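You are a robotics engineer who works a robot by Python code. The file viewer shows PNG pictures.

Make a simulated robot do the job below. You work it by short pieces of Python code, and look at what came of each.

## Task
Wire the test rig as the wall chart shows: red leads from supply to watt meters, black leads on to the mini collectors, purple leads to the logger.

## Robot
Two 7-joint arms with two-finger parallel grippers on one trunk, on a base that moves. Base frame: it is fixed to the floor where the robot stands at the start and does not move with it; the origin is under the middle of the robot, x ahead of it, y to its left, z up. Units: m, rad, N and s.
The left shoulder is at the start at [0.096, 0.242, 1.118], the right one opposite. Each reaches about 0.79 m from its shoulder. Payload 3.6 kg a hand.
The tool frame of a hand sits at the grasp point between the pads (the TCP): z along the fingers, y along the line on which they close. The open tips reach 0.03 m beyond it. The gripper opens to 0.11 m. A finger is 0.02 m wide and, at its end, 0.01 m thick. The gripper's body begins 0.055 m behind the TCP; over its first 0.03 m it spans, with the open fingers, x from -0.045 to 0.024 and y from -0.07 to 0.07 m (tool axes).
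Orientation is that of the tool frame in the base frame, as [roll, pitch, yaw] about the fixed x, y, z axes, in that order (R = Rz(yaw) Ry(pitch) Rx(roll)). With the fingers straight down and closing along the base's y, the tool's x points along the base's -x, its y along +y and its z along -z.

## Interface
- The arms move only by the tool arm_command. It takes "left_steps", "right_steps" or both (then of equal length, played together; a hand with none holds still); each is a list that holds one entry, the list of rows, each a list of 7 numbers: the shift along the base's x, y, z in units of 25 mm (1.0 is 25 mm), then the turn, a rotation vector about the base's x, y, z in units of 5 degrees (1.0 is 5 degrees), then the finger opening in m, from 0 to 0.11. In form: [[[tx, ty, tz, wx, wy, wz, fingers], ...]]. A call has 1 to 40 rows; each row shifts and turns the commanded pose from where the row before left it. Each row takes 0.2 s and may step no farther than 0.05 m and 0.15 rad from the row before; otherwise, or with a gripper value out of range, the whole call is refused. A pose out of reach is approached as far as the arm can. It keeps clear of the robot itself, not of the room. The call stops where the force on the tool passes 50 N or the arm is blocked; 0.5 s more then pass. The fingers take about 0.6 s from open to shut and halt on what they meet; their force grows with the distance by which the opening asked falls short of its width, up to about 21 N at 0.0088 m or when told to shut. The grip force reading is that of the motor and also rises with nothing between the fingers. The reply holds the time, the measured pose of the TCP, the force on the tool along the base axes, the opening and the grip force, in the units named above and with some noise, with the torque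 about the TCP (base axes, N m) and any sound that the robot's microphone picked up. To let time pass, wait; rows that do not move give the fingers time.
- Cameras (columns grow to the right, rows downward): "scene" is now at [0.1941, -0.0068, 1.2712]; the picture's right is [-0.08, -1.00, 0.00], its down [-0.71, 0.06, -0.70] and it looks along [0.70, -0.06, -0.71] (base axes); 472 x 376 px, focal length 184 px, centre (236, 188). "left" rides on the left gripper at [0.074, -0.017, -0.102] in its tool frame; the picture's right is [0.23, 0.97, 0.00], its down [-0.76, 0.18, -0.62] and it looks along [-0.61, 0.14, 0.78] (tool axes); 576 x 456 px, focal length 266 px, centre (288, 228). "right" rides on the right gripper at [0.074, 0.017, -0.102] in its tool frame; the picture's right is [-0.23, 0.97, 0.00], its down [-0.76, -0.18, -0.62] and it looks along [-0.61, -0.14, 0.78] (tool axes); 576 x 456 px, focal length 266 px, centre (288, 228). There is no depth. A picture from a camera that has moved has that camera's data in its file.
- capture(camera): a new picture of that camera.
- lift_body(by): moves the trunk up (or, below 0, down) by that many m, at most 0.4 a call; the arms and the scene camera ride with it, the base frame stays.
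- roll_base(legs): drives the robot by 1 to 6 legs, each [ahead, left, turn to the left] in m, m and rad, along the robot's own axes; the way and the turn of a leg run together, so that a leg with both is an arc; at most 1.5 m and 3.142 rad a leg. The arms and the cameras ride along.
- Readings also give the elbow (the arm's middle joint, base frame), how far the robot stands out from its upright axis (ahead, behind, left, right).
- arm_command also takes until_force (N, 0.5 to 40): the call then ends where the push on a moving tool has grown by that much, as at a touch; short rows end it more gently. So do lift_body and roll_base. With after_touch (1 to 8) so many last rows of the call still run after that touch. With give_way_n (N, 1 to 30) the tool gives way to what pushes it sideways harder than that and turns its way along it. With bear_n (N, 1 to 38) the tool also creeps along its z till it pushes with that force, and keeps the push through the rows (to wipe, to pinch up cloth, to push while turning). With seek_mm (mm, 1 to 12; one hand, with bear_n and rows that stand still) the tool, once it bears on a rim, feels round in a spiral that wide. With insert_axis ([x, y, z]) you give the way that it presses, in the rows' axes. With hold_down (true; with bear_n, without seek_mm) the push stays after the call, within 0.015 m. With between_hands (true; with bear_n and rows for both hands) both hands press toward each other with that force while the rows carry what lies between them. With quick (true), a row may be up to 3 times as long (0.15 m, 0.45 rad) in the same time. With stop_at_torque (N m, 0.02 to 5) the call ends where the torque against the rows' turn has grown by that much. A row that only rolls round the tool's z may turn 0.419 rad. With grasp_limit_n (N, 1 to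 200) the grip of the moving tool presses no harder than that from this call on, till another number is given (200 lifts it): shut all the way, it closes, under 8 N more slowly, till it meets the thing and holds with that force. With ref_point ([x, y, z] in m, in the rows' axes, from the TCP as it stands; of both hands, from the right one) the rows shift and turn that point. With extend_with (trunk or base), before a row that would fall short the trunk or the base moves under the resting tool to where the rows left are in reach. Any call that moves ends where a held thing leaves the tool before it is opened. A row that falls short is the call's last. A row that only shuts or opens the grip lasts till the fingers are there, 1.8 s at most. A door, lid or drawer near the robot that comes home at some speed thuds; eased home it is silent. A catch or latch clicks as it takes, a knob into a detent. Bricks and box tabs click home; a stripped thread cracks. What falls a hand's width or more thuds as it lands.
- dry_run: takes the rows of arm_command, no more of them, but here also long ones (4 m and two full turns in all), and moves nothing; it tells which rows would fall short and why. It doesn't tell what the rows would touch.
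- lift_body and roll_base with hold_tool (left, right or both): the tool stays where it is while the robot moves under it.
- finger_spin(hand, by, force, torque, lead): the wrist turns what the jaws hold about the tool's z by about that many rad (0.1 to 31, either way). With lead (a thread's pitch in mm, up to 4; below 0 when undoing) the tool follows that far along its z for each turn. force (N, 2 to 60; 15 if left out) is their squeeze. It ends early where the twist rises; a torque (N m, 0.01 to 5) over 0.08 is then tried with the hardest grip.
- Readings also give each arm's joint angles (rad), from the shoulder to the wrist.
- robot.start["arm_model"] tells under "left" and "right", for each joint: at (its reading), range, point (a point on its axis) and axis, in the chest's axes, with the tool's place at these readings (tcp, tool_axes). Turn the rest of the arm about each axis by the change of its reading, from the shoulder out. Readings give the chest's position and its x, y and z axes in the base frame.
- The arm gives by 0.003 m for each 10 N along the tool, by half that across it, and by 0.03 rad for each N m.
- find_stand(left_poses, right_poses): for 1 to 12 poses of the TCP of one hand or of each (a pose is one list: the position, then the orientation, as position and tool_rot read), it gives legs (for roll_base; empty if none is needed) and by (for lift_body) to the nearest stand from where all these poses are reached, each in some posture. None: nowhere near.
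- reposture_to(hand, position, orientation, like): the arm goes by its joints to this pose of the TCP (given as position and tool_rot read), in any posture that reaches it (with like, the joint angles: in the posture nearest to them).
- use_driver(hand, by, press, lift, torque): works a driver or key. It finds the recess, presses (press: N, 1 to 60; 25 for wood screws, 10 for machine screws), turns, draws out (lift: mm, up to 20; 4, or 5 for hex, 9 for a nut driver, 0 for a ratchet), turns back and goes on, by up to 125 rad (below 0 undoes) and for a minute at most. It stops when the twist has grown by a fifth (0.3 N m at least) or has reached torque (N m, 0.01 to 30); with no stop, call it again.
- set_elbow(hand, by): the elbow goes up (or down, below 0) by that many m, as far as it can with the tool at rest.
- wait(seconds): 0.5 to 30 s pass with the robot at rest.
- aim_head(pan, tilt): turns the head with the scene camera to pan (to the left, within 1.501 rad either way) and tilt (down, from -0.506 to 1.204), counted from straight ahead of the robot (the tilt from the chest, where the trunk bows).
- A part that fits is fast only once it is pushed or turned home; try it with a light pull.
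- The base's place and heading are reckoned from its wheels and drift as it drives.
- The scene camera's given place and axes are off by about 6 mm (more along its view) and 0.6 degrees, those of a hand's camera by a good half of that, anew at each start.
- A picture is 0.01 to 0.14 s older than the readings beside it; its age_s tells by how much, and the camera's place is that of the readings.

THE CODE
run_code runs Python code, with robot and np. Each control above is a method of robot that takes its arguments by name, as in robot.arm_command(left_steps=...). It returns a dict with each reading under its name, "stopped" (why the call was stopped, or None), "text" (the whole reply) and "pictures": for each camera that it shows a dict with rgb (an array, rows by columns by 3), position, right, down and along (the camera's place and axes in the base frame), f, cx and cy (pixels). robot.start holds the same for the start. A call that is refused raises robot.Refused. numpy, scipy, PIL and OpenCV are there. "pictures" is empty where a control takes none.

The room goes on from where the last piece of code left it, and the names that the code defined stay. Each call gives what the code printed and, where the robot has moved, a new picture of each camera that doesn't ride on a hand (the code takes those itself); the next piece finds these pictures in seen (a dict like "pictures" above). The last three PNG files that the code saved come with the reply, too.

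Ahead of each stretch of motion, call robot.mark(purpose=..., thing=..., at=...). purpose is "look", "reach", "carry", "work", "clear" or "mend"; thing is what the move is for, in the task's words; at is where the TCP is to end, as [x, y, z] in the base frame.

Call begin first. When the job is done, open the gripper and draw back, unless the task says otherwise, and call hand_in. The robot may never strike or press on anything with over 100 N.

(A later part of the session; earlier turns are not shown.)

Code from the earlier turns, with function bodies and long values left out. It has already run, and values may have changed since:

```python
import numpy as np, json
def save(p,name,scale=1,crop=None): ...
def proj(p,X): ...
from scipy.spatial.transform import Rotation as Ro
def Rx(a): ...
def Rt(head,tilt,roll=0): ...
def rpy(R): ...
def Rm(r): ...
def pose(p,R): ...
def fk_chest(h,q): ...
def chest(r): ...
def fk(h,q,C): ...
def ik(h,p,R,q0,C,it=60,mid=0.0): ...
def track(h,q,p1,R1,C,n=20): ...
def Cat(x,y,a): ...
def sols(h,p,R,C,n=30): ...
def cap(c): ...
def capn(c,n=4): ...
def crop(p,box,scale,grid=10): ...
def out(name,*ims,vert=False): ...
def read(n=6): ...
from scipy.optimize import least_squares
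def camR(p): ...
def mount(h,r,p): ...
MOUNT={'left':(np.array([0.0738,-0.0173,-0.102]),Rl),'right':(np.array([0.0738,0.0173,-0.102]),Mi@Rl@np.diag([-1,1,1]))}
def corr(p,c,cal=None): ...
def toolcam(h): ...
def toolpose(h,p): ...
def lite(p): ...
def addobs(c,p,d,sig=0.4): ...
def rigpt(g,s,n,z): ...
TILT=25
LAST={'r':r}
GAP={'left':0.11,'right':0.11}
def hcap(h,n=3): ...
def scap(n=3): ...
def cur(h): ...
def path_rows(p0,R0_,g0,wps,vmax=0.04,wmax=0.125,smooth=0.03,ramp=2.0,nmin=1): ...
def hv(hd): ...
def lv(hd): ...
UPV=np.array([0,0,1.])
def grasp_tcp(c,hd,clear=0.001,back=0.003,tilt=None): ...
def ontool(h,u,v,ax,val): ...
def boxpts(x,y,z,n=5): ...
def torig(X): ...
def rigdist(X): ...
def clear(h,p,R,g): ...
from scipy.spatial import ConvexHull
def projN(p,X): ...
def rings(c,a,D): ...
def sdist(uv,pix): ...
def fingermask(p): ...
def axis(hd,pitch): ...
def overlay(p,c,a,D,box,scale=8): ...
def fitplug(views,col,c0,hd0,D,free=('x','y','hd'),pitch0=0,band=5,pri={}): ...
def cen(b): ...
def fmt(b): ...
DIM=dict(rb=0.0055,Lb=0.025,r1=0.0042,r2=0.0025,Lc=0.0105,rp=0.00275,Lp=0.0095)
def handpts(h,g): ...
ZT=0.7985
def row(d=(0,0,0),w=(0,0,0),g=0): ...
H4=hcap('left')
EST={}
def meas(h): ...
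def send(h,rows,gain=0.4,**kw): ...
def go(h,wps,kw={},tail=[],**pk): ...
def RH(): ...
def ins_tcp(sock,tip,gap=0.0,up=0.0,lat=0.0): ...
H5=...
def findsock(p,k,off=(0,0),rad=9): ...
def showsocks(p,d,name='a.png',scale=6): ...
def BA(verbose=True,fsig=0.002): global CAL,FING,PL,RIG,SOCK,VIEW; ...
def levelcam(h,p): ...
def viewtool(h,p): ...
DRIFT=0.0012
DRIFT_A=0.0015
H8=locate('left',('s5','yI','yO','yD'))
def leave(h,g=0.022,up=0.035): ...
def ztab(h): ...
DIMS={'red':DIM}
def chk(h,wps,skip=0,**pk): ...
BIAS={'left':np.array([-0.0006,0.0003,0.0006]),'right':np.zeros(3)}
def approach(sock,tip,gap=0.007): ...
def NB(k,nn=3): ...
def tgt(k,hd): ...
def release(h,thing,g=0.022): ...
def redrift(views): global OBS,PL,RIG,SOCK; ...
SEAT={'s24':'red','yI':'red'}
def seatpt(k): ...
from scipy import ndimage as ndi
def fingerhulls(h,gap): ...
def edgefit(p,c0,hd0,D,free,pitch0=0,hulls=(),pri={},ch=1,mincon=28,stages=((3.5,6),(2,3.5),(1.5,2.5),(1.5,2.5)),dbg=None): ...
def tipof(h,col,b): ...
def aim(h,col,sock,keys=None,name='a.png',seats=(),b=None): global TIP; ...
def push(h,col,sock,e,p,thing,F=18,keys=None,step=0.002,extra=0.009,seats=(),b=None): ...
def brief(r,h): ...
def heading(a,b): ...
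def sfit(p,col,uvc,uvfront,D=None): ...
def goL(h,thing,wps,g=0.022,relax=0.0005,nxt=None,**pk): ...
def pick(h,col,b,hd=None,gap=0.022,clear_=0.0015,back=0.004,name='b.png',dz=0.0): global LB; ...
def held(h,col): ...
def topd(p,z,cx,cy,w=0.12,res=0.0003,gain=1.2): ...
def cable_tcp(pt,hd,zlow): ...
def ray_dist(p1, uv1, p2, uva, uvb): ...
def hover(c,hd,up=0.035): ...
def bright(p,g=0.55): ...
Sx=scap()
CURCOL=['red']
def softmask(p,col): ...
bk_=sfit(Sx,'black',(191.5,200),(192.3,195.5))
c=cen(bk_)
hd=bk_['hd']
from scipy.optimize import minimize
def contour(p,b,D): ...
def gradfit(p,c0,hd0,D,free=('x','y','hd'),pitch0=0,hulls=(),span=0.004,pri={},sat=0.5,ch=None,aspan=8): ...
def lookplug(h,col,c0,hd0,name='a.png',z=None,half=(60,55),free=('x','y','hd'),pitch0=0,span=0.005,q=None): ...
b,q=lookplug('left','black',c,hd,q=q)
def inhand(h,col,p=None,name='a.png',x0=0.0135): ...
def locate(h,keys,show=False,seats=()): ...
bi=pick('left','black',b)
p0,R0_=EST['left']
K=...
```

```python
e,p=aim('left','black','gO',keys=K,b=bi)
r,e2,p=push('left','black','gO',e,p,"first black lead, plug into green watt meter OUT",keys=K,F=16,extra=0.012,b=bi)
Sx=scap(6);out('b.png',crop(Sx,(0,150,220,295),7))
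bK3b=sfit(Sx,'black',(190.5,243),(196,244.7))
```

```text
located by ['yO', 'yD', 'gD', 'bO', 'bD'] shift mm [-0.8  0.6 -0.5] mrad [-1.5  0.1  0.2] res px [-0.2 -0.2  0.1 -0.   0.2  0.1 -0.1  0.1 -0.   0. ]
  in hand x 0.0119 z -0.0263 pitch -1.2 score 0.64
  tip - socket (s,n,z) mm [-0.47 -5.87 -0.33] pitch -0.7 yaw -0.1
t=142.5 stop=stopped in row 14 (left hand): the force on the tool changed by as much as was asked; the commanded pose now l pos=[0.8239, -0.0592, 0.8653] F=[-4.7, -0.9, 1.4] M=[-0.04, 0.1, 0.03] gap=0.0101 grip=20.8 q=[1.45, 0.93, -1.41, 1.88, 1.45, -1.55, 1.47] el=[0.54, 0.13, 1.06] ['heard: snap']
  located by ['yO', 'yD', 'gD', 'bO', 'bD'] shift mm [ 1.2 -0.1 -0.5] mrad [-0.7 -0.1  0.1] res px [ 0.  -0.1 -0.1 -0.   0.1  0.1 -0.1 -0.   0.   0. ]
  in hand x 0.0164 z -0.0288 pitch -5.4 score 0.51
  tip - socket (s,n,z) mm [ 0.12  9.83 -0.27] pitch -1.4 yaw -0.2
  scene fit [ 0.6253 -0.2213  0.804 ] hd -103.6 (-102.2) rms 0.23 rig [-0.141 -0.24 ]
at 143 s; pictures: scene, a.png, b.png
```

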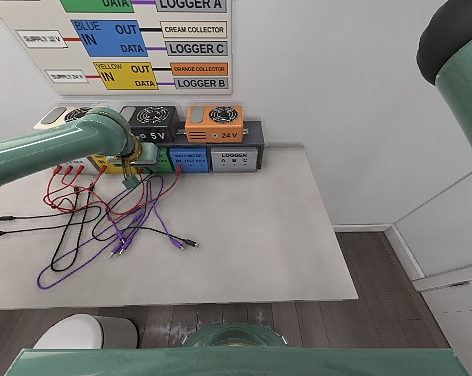

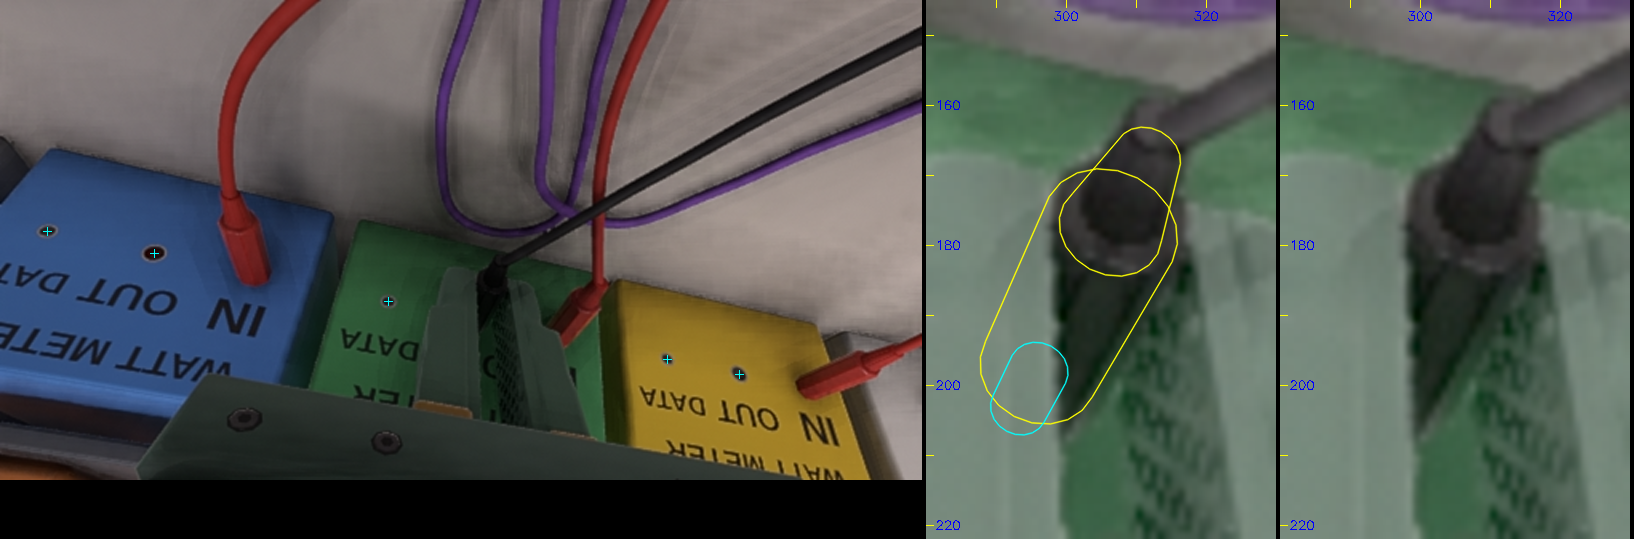

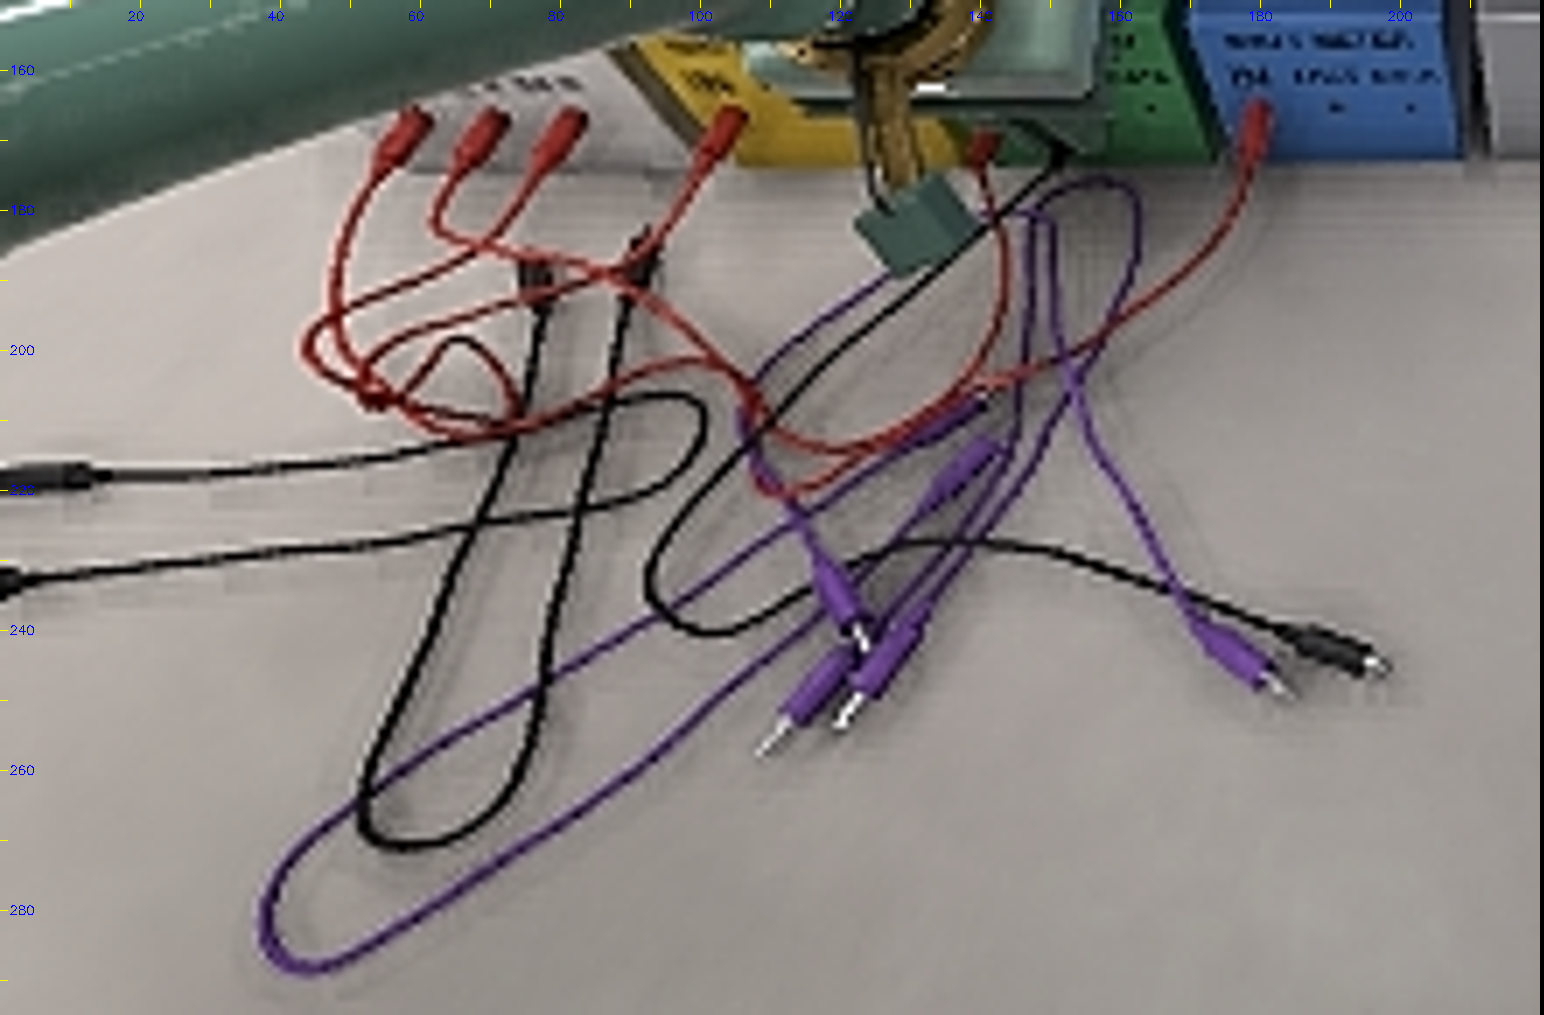

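```python
c=cen(bK3b);hd=-103;hov=hover(c,hd,0.03)
W=[leave('left'),(np.array([0.72,-0.12,0.935]),Rt(-45,TILT),0.02),(hov+UPV*0.025+[0.012,0.01,0],Rt(hd+8,TILT),0.018),(hov,Rt(hd,TILT),0.018,0.025)]
GAP['left']=0.022
if chk('left',W,skip=1):
    r=goL('left',"first black lead, plug in green watt meter OUT",W,g=0.02,nxt=("first black lead, second plug",grasp_tcp(c,hd)))
    b,q=lookplug('left','black',c,hd)
    out('b.png',topd(q,0.804,0.63,-0.21,0.08,0.0002))
```

```text
rows 19 | body-rig [29, 37, 47, 56, 66, 77, 88, 98, 106, 114, 121, 129, 138, 148, 151, 155, 160, 163, 164] | finger-rig [8, 16, 27, 37, 48, 60, 72, 85, 99, 112, 124, 137, 150, 162, 175, 187, 196, 200, 202] | table [0.1001 0.031 ] | every row is in reach
t=143.7 stop=None pos=[0.8255, -0.0599, 0.8666] F=[0.0, -0.3, 0.5] M=[0.0, -0.04, -0.02] gap=0.0201 grip=0.1 q=[1.45, 0.93, -1.4, 1.88, 1.44, -1.54, 1.48] el=[0.54, 0.14, 1.06] 
  track err mm [2.5 0.2 0.6] deg [ 0.1  -0.49 -0.05]
t=148.0 stop=None pos=[0.6304, -0.2028, 0.8615] F=[-0.3, -0.4, -0.4] M=[0.01, 0.02, -0.03] gap=0.0186 grip=0.0 q=[1.28, 0.95, -1.33, 2.28, 1.92, -1.49, -0.19] el=[0.52, 0.14, 1.03] 
  track err mm [0.8 0.1 0.6] deg [-0.29  0.1   0.18]
  plug [ 0.6245 -0.2222  0.804 ] hd -104.4 pitch 0.0 rms 0.00 score 0.85
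at 148 s; pictures: scene, a.png, b.png
```

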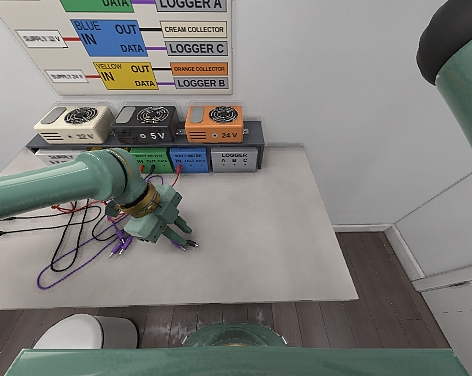

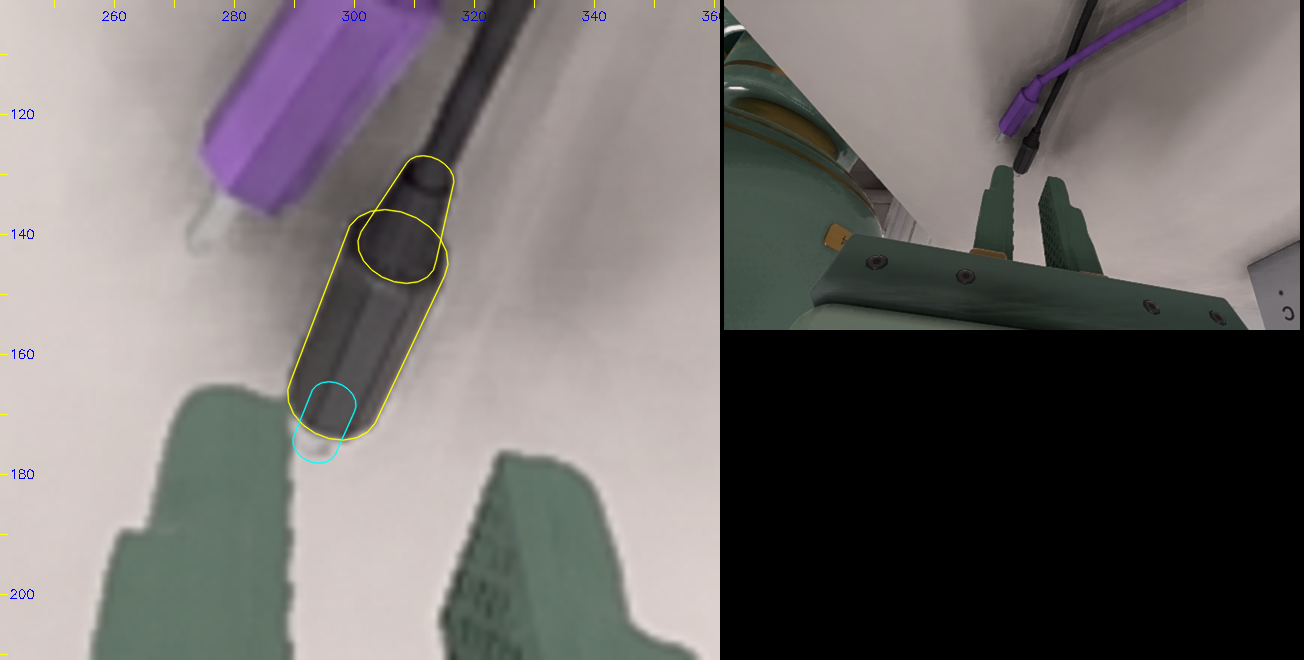

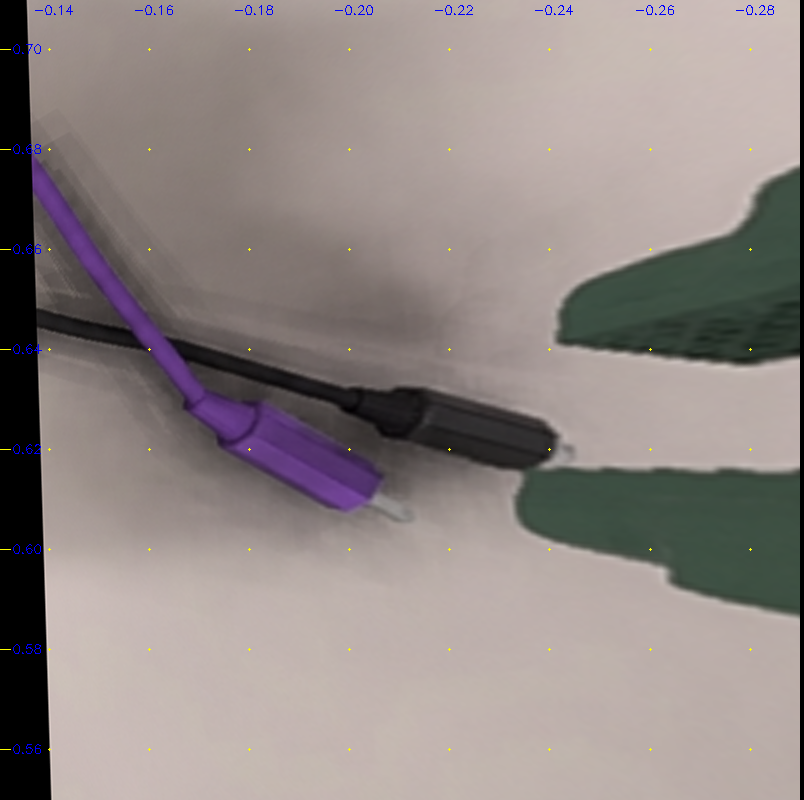

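```python
bb=dict(b);bb['x']+=0.001
bi=pick('left','black',bb,gap=0.017)
p0,R0_=EST['left']
if held('left','black'):
    TIP=tipof('left','black',bi)
    pre=ins_tcp(SOCK['black'],TIP,gap=0.03,up=0.045)
    W=[(p0+[-0.005,-0.012,0.022],Rt(-108,TILT),0,0.018),(p0+[-0.07,0.0,0.03],Rt(-118,TILT),0,0.02),(p0+[-0.05,0.02,0.12],Rt(-95,TILT),0,0.03),(np.array([0.72,-0.1,1.0]),Rt(-15,TILT),0,0.035),(pre,Rt(RH(),TILT),0,0.03)]
    if chk('left',W):
        robot.mark(purpose="carry",thing="first black lead, plug to black collector",at=ins_tcp(SOCK['black'],TIP,-0.0095).tolist())
        r=go('left',W)
        Hc=hcap('left');save(Hc,'l.png',2);print(proj(Hc,SOCK['black']))
        Sx=scap(6);out('c.png',crop(Sx,(0,150,220,295),7))
```

```text
t=150.2 stop=None pos=[0.6312, -0.2093, 0.8303] F=[0.3, -0.3, 1.0] M=[0.0, -0.04, 0.0] gap=0.0105 grip=21.1 q=[1.21, 0.91, -1.36, 2.23, 1.84, -1.46, -0.24] el=[0.52, 0.13, 1.01] 
  track err mm [ 2.3  0.  -1. ] deg [-0.41  0.08  0.32]
  in hand x 0.0118 z -0.0268 pitch -0.2 score 0.71
rows 25 | body-rig [160, 164, 176, 192, 209, 222, 228, 231, 234, 230, 223, 214, 204, 196, 188, 181, 175, 170, 166, 161, 152, 138, 125, 118, 116] | finger-rig [205, 208, 219, 235, 253, 265, 268, 269, 265, 257, 247, 234, 220, 207, 194, 182, 171, 161, 148, 135, 117, 93, 68, 50, 44] | table [0.0717 0.0029] | left hand would fall short: row 8, 9 (row 8: joint 4 at its end (1 is at the shoulder); short by 0.01 m and 0.035 rad; another posture of the arm reaches the last pose; with extend_with the robot looks for a place from which the rows are in reach)
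at 150 s; pictures: scene, b.png
```

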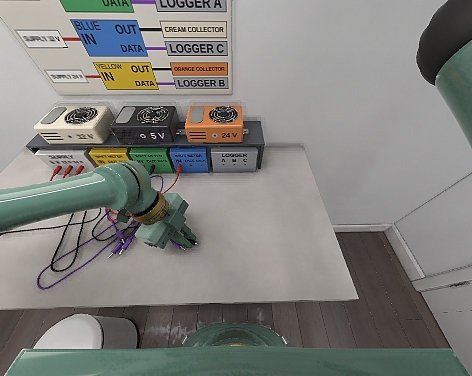

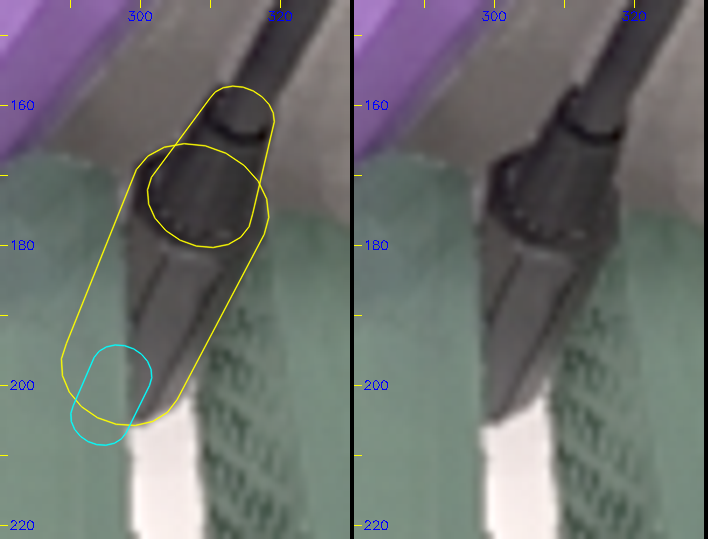

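```python
pre=ins_tcp(SOCK['black'],TIP,gap=0.035,up=0.012,lat=-0.06)
W=[(p0+[-0.005,-0.014,0.022],Rt(-110,TILT),0,0.018),(p0+[-0.066,-0.02,0.03],Rt(-128,TILT),0,0.02),(p0+[-0.02,-0.01,0.11],Rt(-105,TILT),0,0.03),(np.array([0.74,-0.16,0.98]),Rt(-20,TILT),0,0.035),(pre,Rt(RH(),TILT),0,0.03)]
if chk('left',W):
    robot.mark(purpose="carry",thing="first black lead, plug to black collector",at=ins_tcp(SOCK['black'],TIP,-0.0095).tolist())
    r=go('left',W)
    Hc=hcap('left');save(Hc,'l.png',2);print(proj(Hc,SOCK['black']))
    Sx=scap(6);out('c.png',crop(Sx,(0,150,220,295),7))
```

```text
rows 26 | body-rig [160, 163, 173, 188, 196, 202, 208, 207, 202, 196, 190, 184, 178, 169, 162, 155, 149, 144, 140, 137, 133, 123, 110, 99, 92, 89] | finger-rig [205, 207, 217, 233, 251, 259, 254, 247, 238, 228, 218, 209, 198, 186, 174, 162, 152, 142, 133, 124, 113, 98, 80, 63, 51, 47] | table [0.0716 0.0028] | every row is in reach
t=155.8 stop=None pos=[0.8058, -0.1212, 0.9733] F=[0.9, 0.3, -0.5] M=[-0.02, 0.02, 0.01] gap=0.0105 grip=21.0 q=[1.81, 0.83, -1.52, 2.02, 1.76, -1.77, 1.76] el=[0.57, 0.11, 1.13] 
  track err mm [ 0.1  0.6 -1.2] deg [-0.18 -0.05 -0.11]
[356.4702 230.9348]
at 156 s; pictures: scene, l.png, c.png
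```

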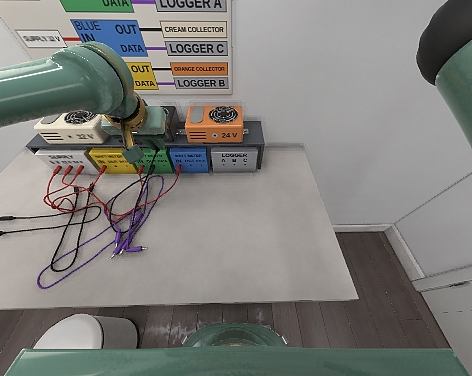

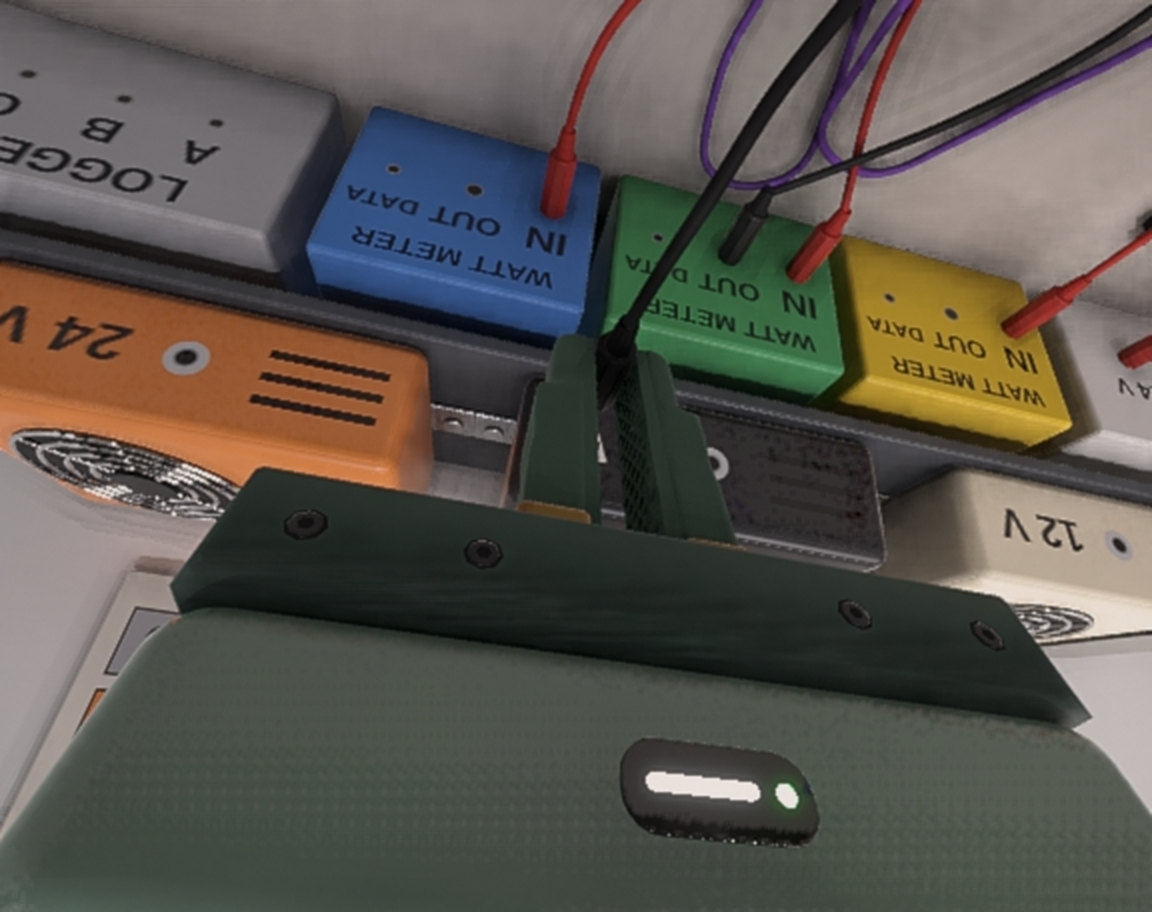

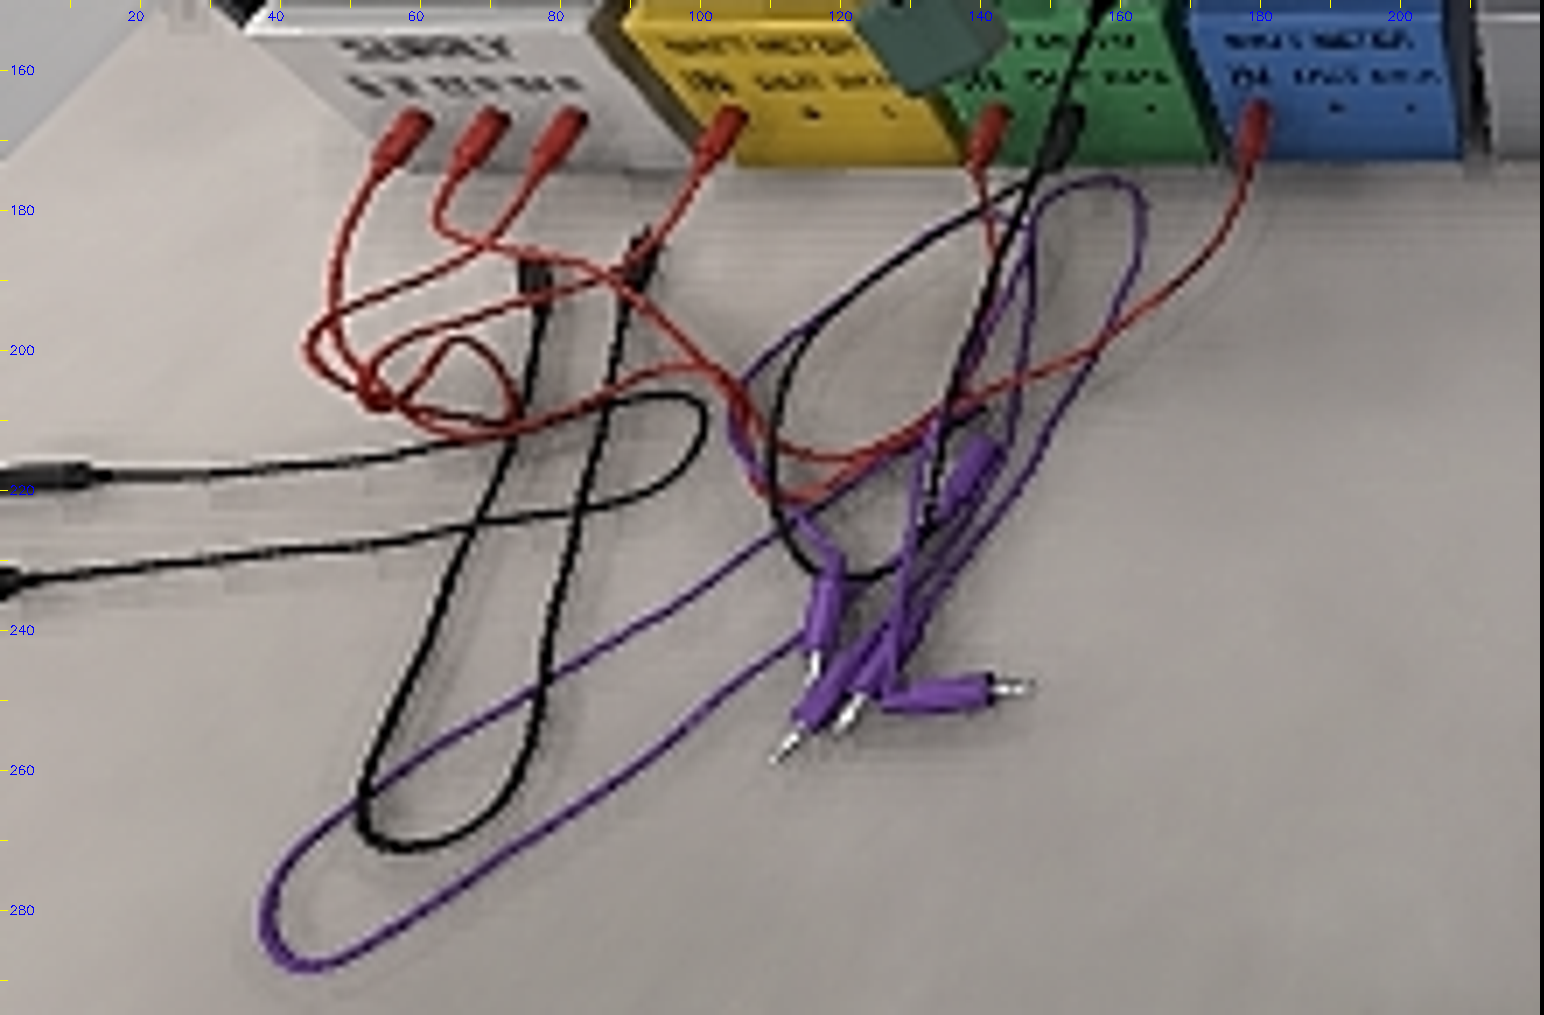

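```python
dc={k:findsock(Hc,k)[0] for k in ('orange','cream','lA','lB','lC','bO','bD','gD','yO','yD')};showsocks(Hc,dc,'b.png',4)
addobs('left',Hc['raw'],dc,0.3);x=BA()
EST['left']=viewtool('left',Hc)[0]*0.6+EST['left'][0]*0.4,EST['left'][1]
W=[(ins_tcp(SOCK['black'],TIP,gap=0.022,up=0.003,lat=-0.005),Rt(RH(),TILT),0,0.025),(ins_tcp(SOCK['black'],TIP,gap=0.007),Rt(RH(),TILT),0,0.012)]
if chk('left',W):
    r=go('left',W)
    K=['orange','cream','bO','bD','gD','yO','yD']
    e,p=aim('left','black','black',keys=K,b=bi)
```

```text
rms 0.47584371301127093 rig,zs,zu,nu,zp,w,zt [ 0.85   -0.0569  0.1005  0.8374  0.9355  0.0191  0.8043  0.0097  0.0301] sd [0.0007 0.0005 0.0018 0.0007 0.0007 0.0006 0.0007 0.0001 0.0005]
s [ 0.2896  0.2555  0.2215  0.1512  0.1172  0.0831  0.0341 -0.     -0.0341
 -0.0832 -0.1172 -0.1513 -0.2213 -0.2554 -0.2894  0.2003 -0.0001 -0.2002]
left [-0.008   0.0008 -0.0044  0.0009  0.0003 -0.0095 -0.0005] sd [0.0003 0.0006 0.0007 0.003  0.0017 0.0013 0.0019]
right [ 0.002   0.0008  0.002   0.0024 -0.0004 -0.0028 -0.0001] sd [0.0005 0.0007 0.0006 0.0037 0.0026 0.0021 0.002 ]
scene [-0.0018  0.0034  0.003  -0.0008  0.0052 -0.0047 -0.0001] sd [0.0015 0.0024 0.0016 0.0042 0.0023 0.0018 0.002 ]
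big []
fing [ 0.1  0.2  0.1 -2.2  1.4 -1.1 -0.5  0.5  0.   0.   0.   0.1  0.3  0.2
 -0.3 -0.3  0.4  0.8 -0.6 -0.  -0.7  0.7]
last view [ 0.0002  0.0003 -0.0006 -0.0005  0.0002  0.0013]
rows 6 | body-rig [87, 83, 77, 71, 67, 66] | finger-rig [45, 42, 36, 28, 21, 19] | table [0.2018 0.1327] | every row is in reach
t=157.5 stop=None pos=[0.8274, -0.0607, 0.9631] F=[0.7, -0.9, -0.7] M=[0.0, 0.0, -0.05] gap=0.0105 grip=20.9 q=[1.74, 0.95, -1.47, 1.92, 1.71, -1.68, 1.53] el=[0.54, 0.14, 1.11] 
  track err mm [-0.3 -1.1  0.9] deg [-0.15 -0.42  0.29]
  located by ['cream', 'bO', 'bD', 'gD', 'yO', 'yD'] shift mm [ 0.4  0.5 -1. ] mrad [-1.3  0.   0.2] res px [-0.  -0.2  0.1  0.1 -0.2  0.   0.2  0.1  0.   0.  -0.  -0. ]
  in hand x 0.0113 z -0.0271 pitch -2.2 score 0.44
  tip - socket (s,n,z) mm [-0.68 -7.01  0.56] pitch 0.1 yaw 0.3
at 157 s; pictures: scene, b.png, a.png
```

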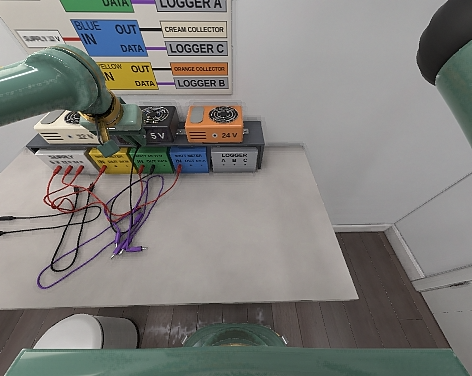

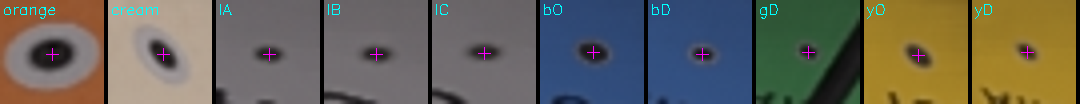

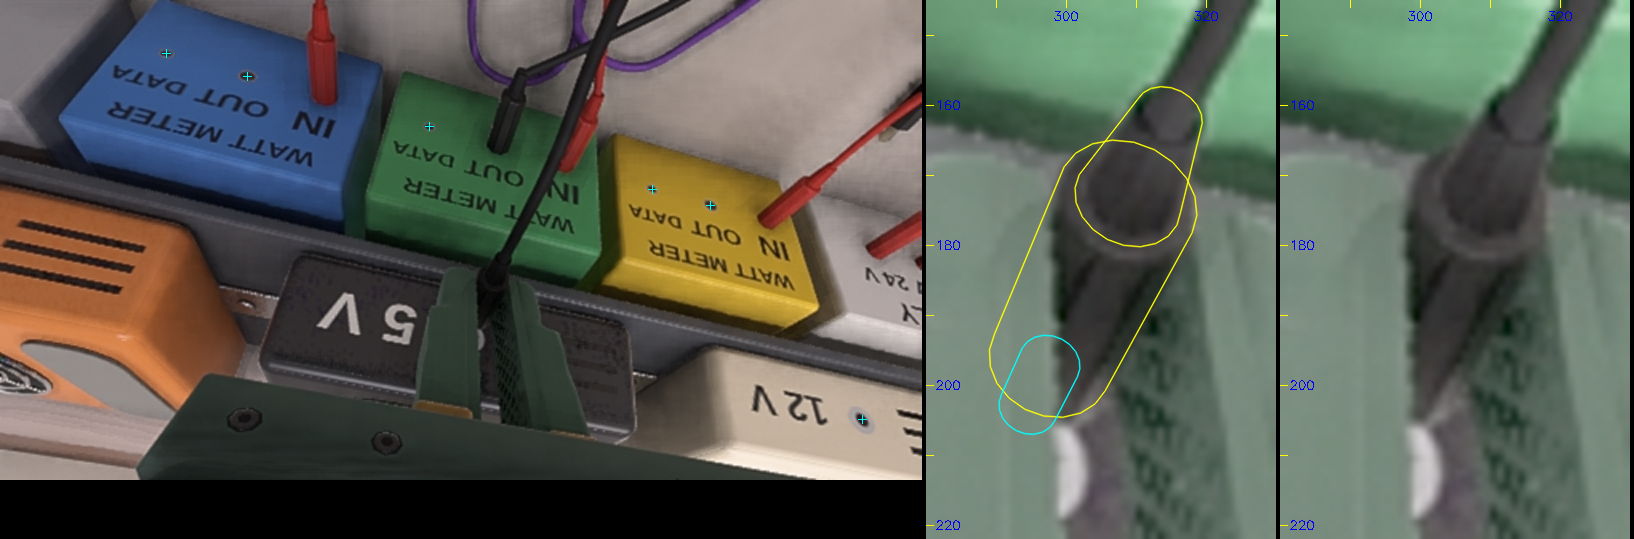

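```python
r,e2,p=push('left','black','black',e,p,"first black lead, plug into black collector",keys=K,F=16,extra=0.012,b=bi)
Sx=scap(6);out('b.png',topd(Sx,0.802,0.62,0.15,0.24,0.0005))
```

```text
t=160.7 stop=stopped in row 14 (left hand): the force on the tool changed by as much as was asked; the commanded pose now l pos=[0.8446, -0.0575, 0.9639] F=[-5.5, 1.4, 1.3] M=[0.05, 0.1, 0.04] gap=0.0105 grip=20.6 q=[1.74, 0.9, -1.46, 1.83, 1.72, -1.68, 1.47] el=[0.55, 0.13, 1.12] ['heard: snap']
  located by ['cream', 'bO', 'bD', 'gD', 'yO', 'yD'] shift mm [ 0.8  1.  -0. ] mrad [-0.4 -0.3 -0.9] res px [-0.  -0.2 -0.1 -0.  -0.1 -0.1  0.2  0.   0.1  0.1 -0.   0.2]
  in hand x 0.0117 z -0.0269 pitch -0.8 score 0.54
  tip - socket (s,n,z) mm [ 0.05 10.33  0.15] pitch -0.7 yaw 0.2
at 161 s; pictures: scene, a.png, b.png
```

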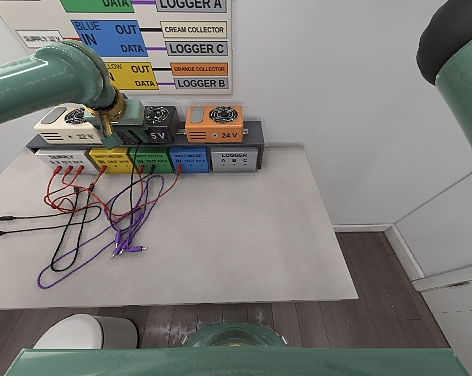

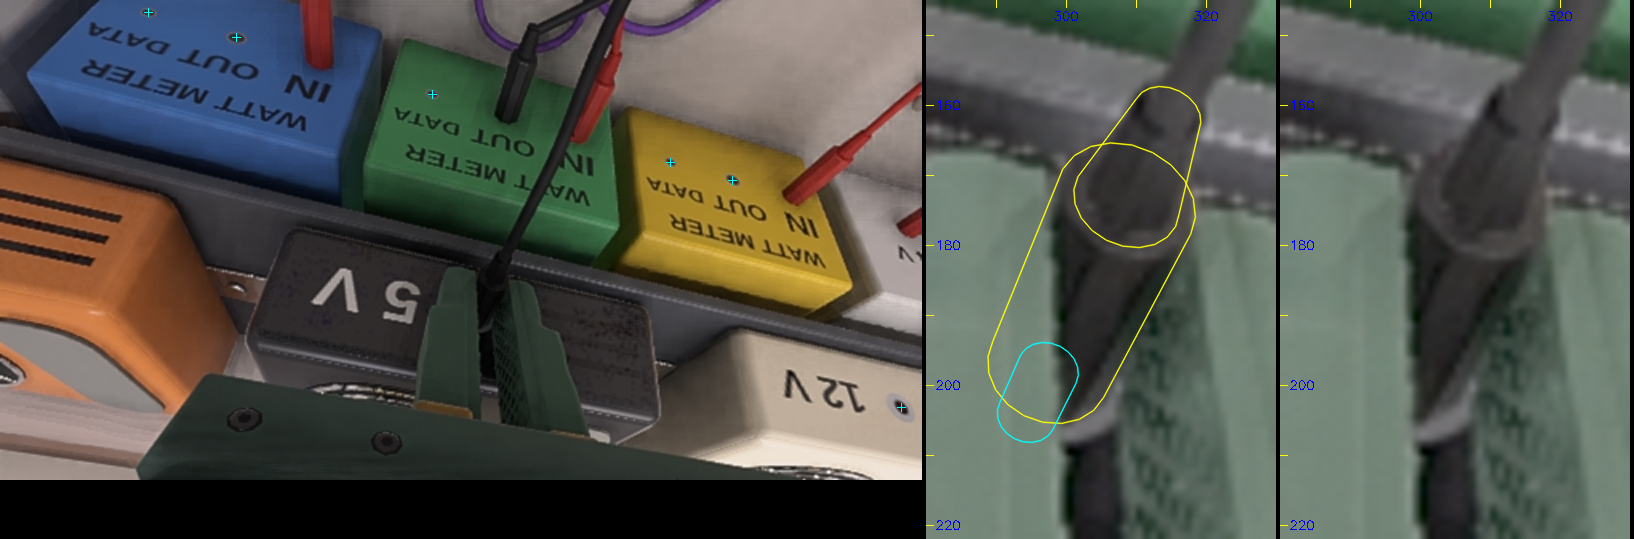

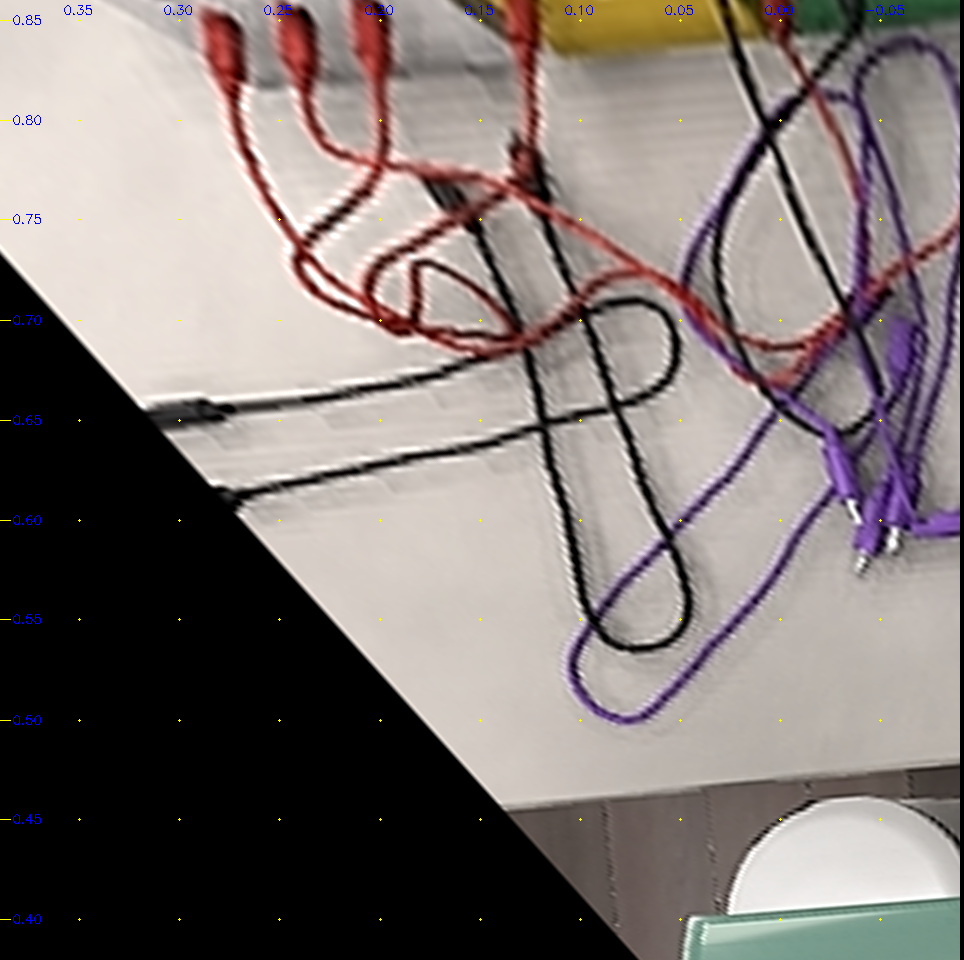

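```python
hd=-88;pt=np.array([0.535,0.068,0])
g=cable_tcp(pt,hd,0.7995)
W=[leave('left'),(np.array([0.72,0.0,1.02]),Rt(-30,TILT),0.018),(np.array([0.58,0.07,0.93]),Rt(-80,TILT),0.014),(g+UPV*0.02,Rt(hd,TILT),0.014,0.025)]
GAP['left']=0.02
ok=chk('left',W,skip=1)
W2=[(g,Rt(hd,TILT),0),(cable_tcp([0.50,0.075],-88,0.83),Rt(-88,TILT),0,0.02),(cable_tcp([0.42,0.11],-92,0.87),Rt(-92,TILT),0,0.025),(cable_tcp([0.385,0.16],-98,0.92),Rt(-98,TILT),0,0.025),(cable_tcp([0.43,0.28],-115,0.90),Rt(-115,TILT),0),(cable_tcp([0.485,0.345],-130,0.805),Rt(-130,TILT),0)]
rows=path_rows(*EST['left'],0.02,W+W2,vmax=0.045,wmax=0.145);print(len(rows))
rows=path_rows(*EST['left'],0.02,[w[:3] for w in W+W2],vmax=0.06,wmax=0.2);print(len(rows),robot.dry_run(left_steps=[rows])['text'])
```

```text
rows 20 | body-rig [64, 81, 99, 111, 121, 132, 144, 152, 156, 160, 167, 175, 186, 200, 214, 219, 224, 231, 237, 240] | finger-rig [5, 13, 26, 44, 62, 80, 99, 117, 134, 152, 168, 182, 198, 216, 232, 244, 256, 267, 274, 276] | table [0.0901 0.021 ] | every row is in reach
34
21 every row is in reach
at 161 s; pictures: scene
```

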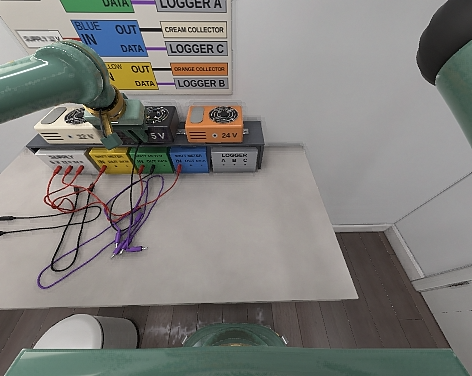

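```python
r=goL('left',"first black lead, plug in black collector",W,g=0.02,nxt=("second black lead, bend (to draw its plugs out from under the red leads)",g))
Hq2=hcap('left');out('a.png',crop(dict(Hq2,rgb=Hq2['rgb']*1.2),(180,40,460,240),4),topd(Hq2,0.802,0.55,0.06,0.07,0.0002))
```

```text
t=162.3 stop=None pos=[0.8459, -0.0572, 0.9633] F=[0.8, 0.6, -0.1] M=[0.0, -0.03, 0.02] gap=0.0204 grip=0.0 q=[1.74, 0.91, -1.46, 1.83, 1.71, -1.67, 1.47] el=[0.55, 0.13, 1.11] 
  track err mm [ 2.   1.1 -0.5] deg [ 0.06 -0.5  -0.07]
t=166.8 stop=None pos=[0.5365, 0.0745, 0.8521] F=[0.1, 0.4, -0.2] M=[0.02, 0.05, 0.01] gap=0.0145 grip=0.2 q=[1.56, 1.87, -1.76, 2.15, 2.25, -1.33, -1.13] el=[0.27, 0.19, 1.13] 
  track err mm [ 1.9 -0.2  1.1] deg [-0.28 -0.13  0.1 ]
at 167 s; pictures: scene, a.png
```

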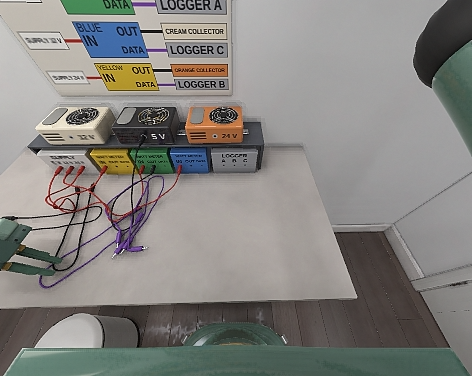

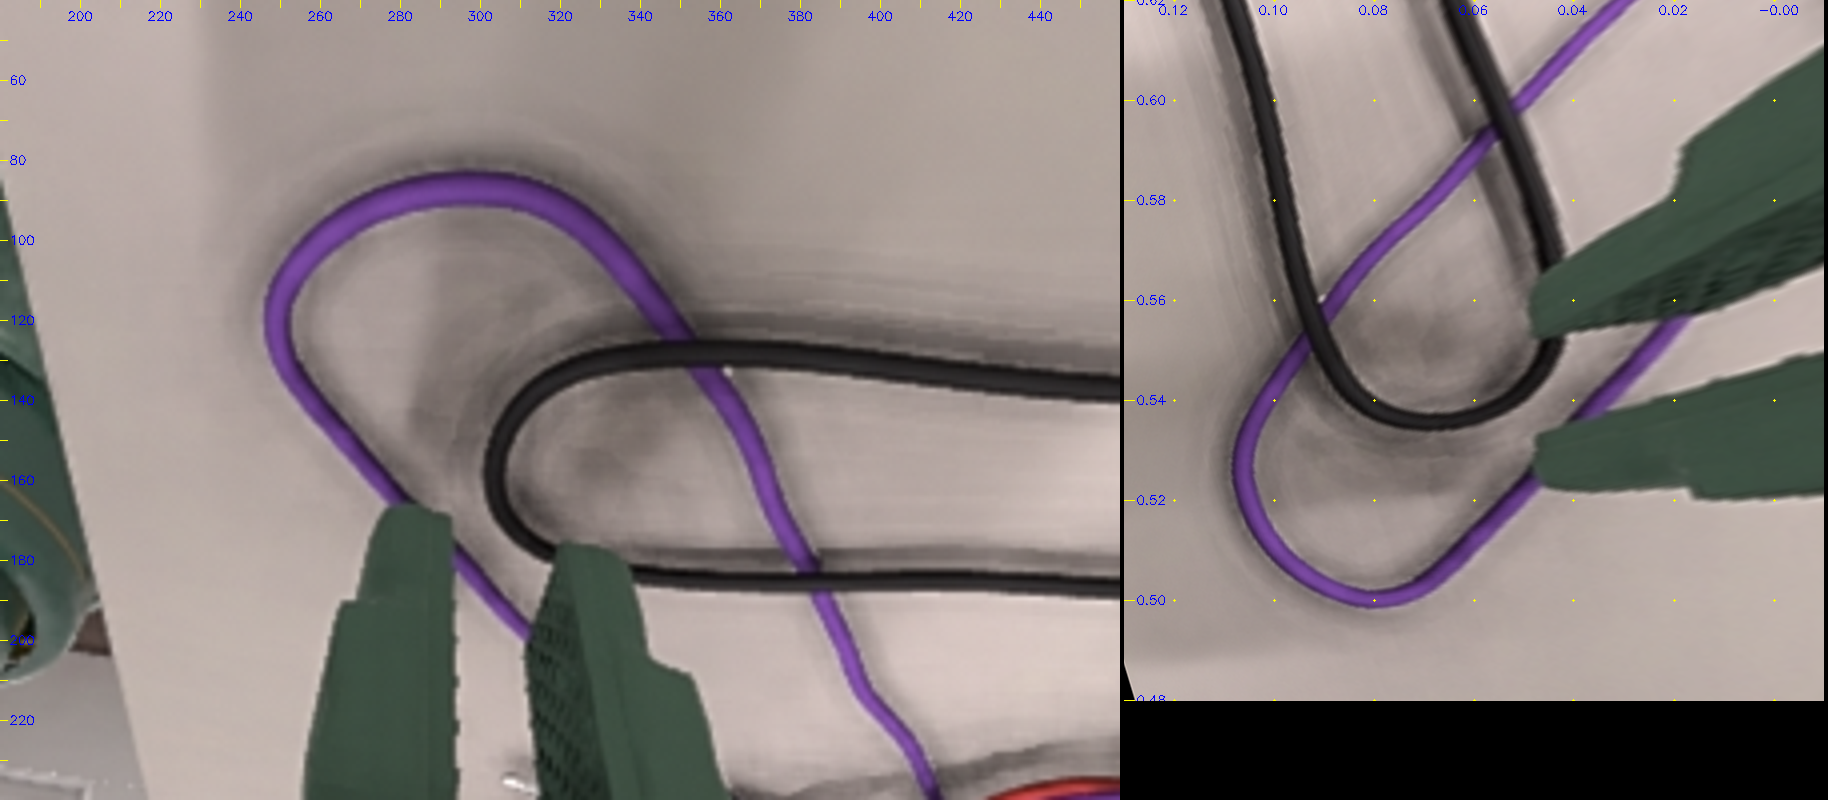

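```python
g=cable_tcp([0.536,0.066],hd,0.7991)
r=go('left',[(g,Rt(hd,TILT),0.013,0.01)],tail=[row(g=0),row(g=0)])
if 0.0015<r['left_finger_gap']<0.005:
    robot.mark(purpose="carry",thing="second black lead, out from under the red leads",at=W2[-1][0].tolist())
    if chk('left',W2[1:4]):
        r=go('left',W2[1:4])
Sx=scap(4);out('b.png',topd(Sx,0.802,0.62,0.15,0.24,0.0005))
```

```text
t=168.8 stop=None pos=[0.5373, 0.0729, 0.8325] F=[-2.0, 0.2, 3.7] M=[0.01, 0.04, -0.01] gap=0.0031 grip=21.0 q=[1.58, 1.84, -1.85, 2.13, 2.2, -1.26, -1.16] el=[0.27, 0.19, 1.12] 
  track err mm [1.5 0.6 1.1] deg [-0.31 -0.03  0.07]
rows 12 | body-rig [241, 251, 266, 282, 300, 319, 338, 353, 364, 375, 383, 386] | finger-rig [280, 290, 304, 320, 339, 358, 376, 391, 402, 411, 419, 421] | table [0.0713 0.0024] | every row is in reach
t=172.2 stop=None pos=[0.3868, 0.1659, 0.9499] F=[0.3, 0.7, 0.2] M=[-0.04, 0.02, -0.04] gap=0.0031 grip=21.0 q=[1.44, 2.36, -1.48, 2.05, 2.7, -1.9, -1.55] el=[0.15, 0.11, 1.19] 
  track err mm [ 1.1 -0.4 -1.7] deg [-0.25 -0.   -0.02]
at 172 s; pictures: scene, b.png
```

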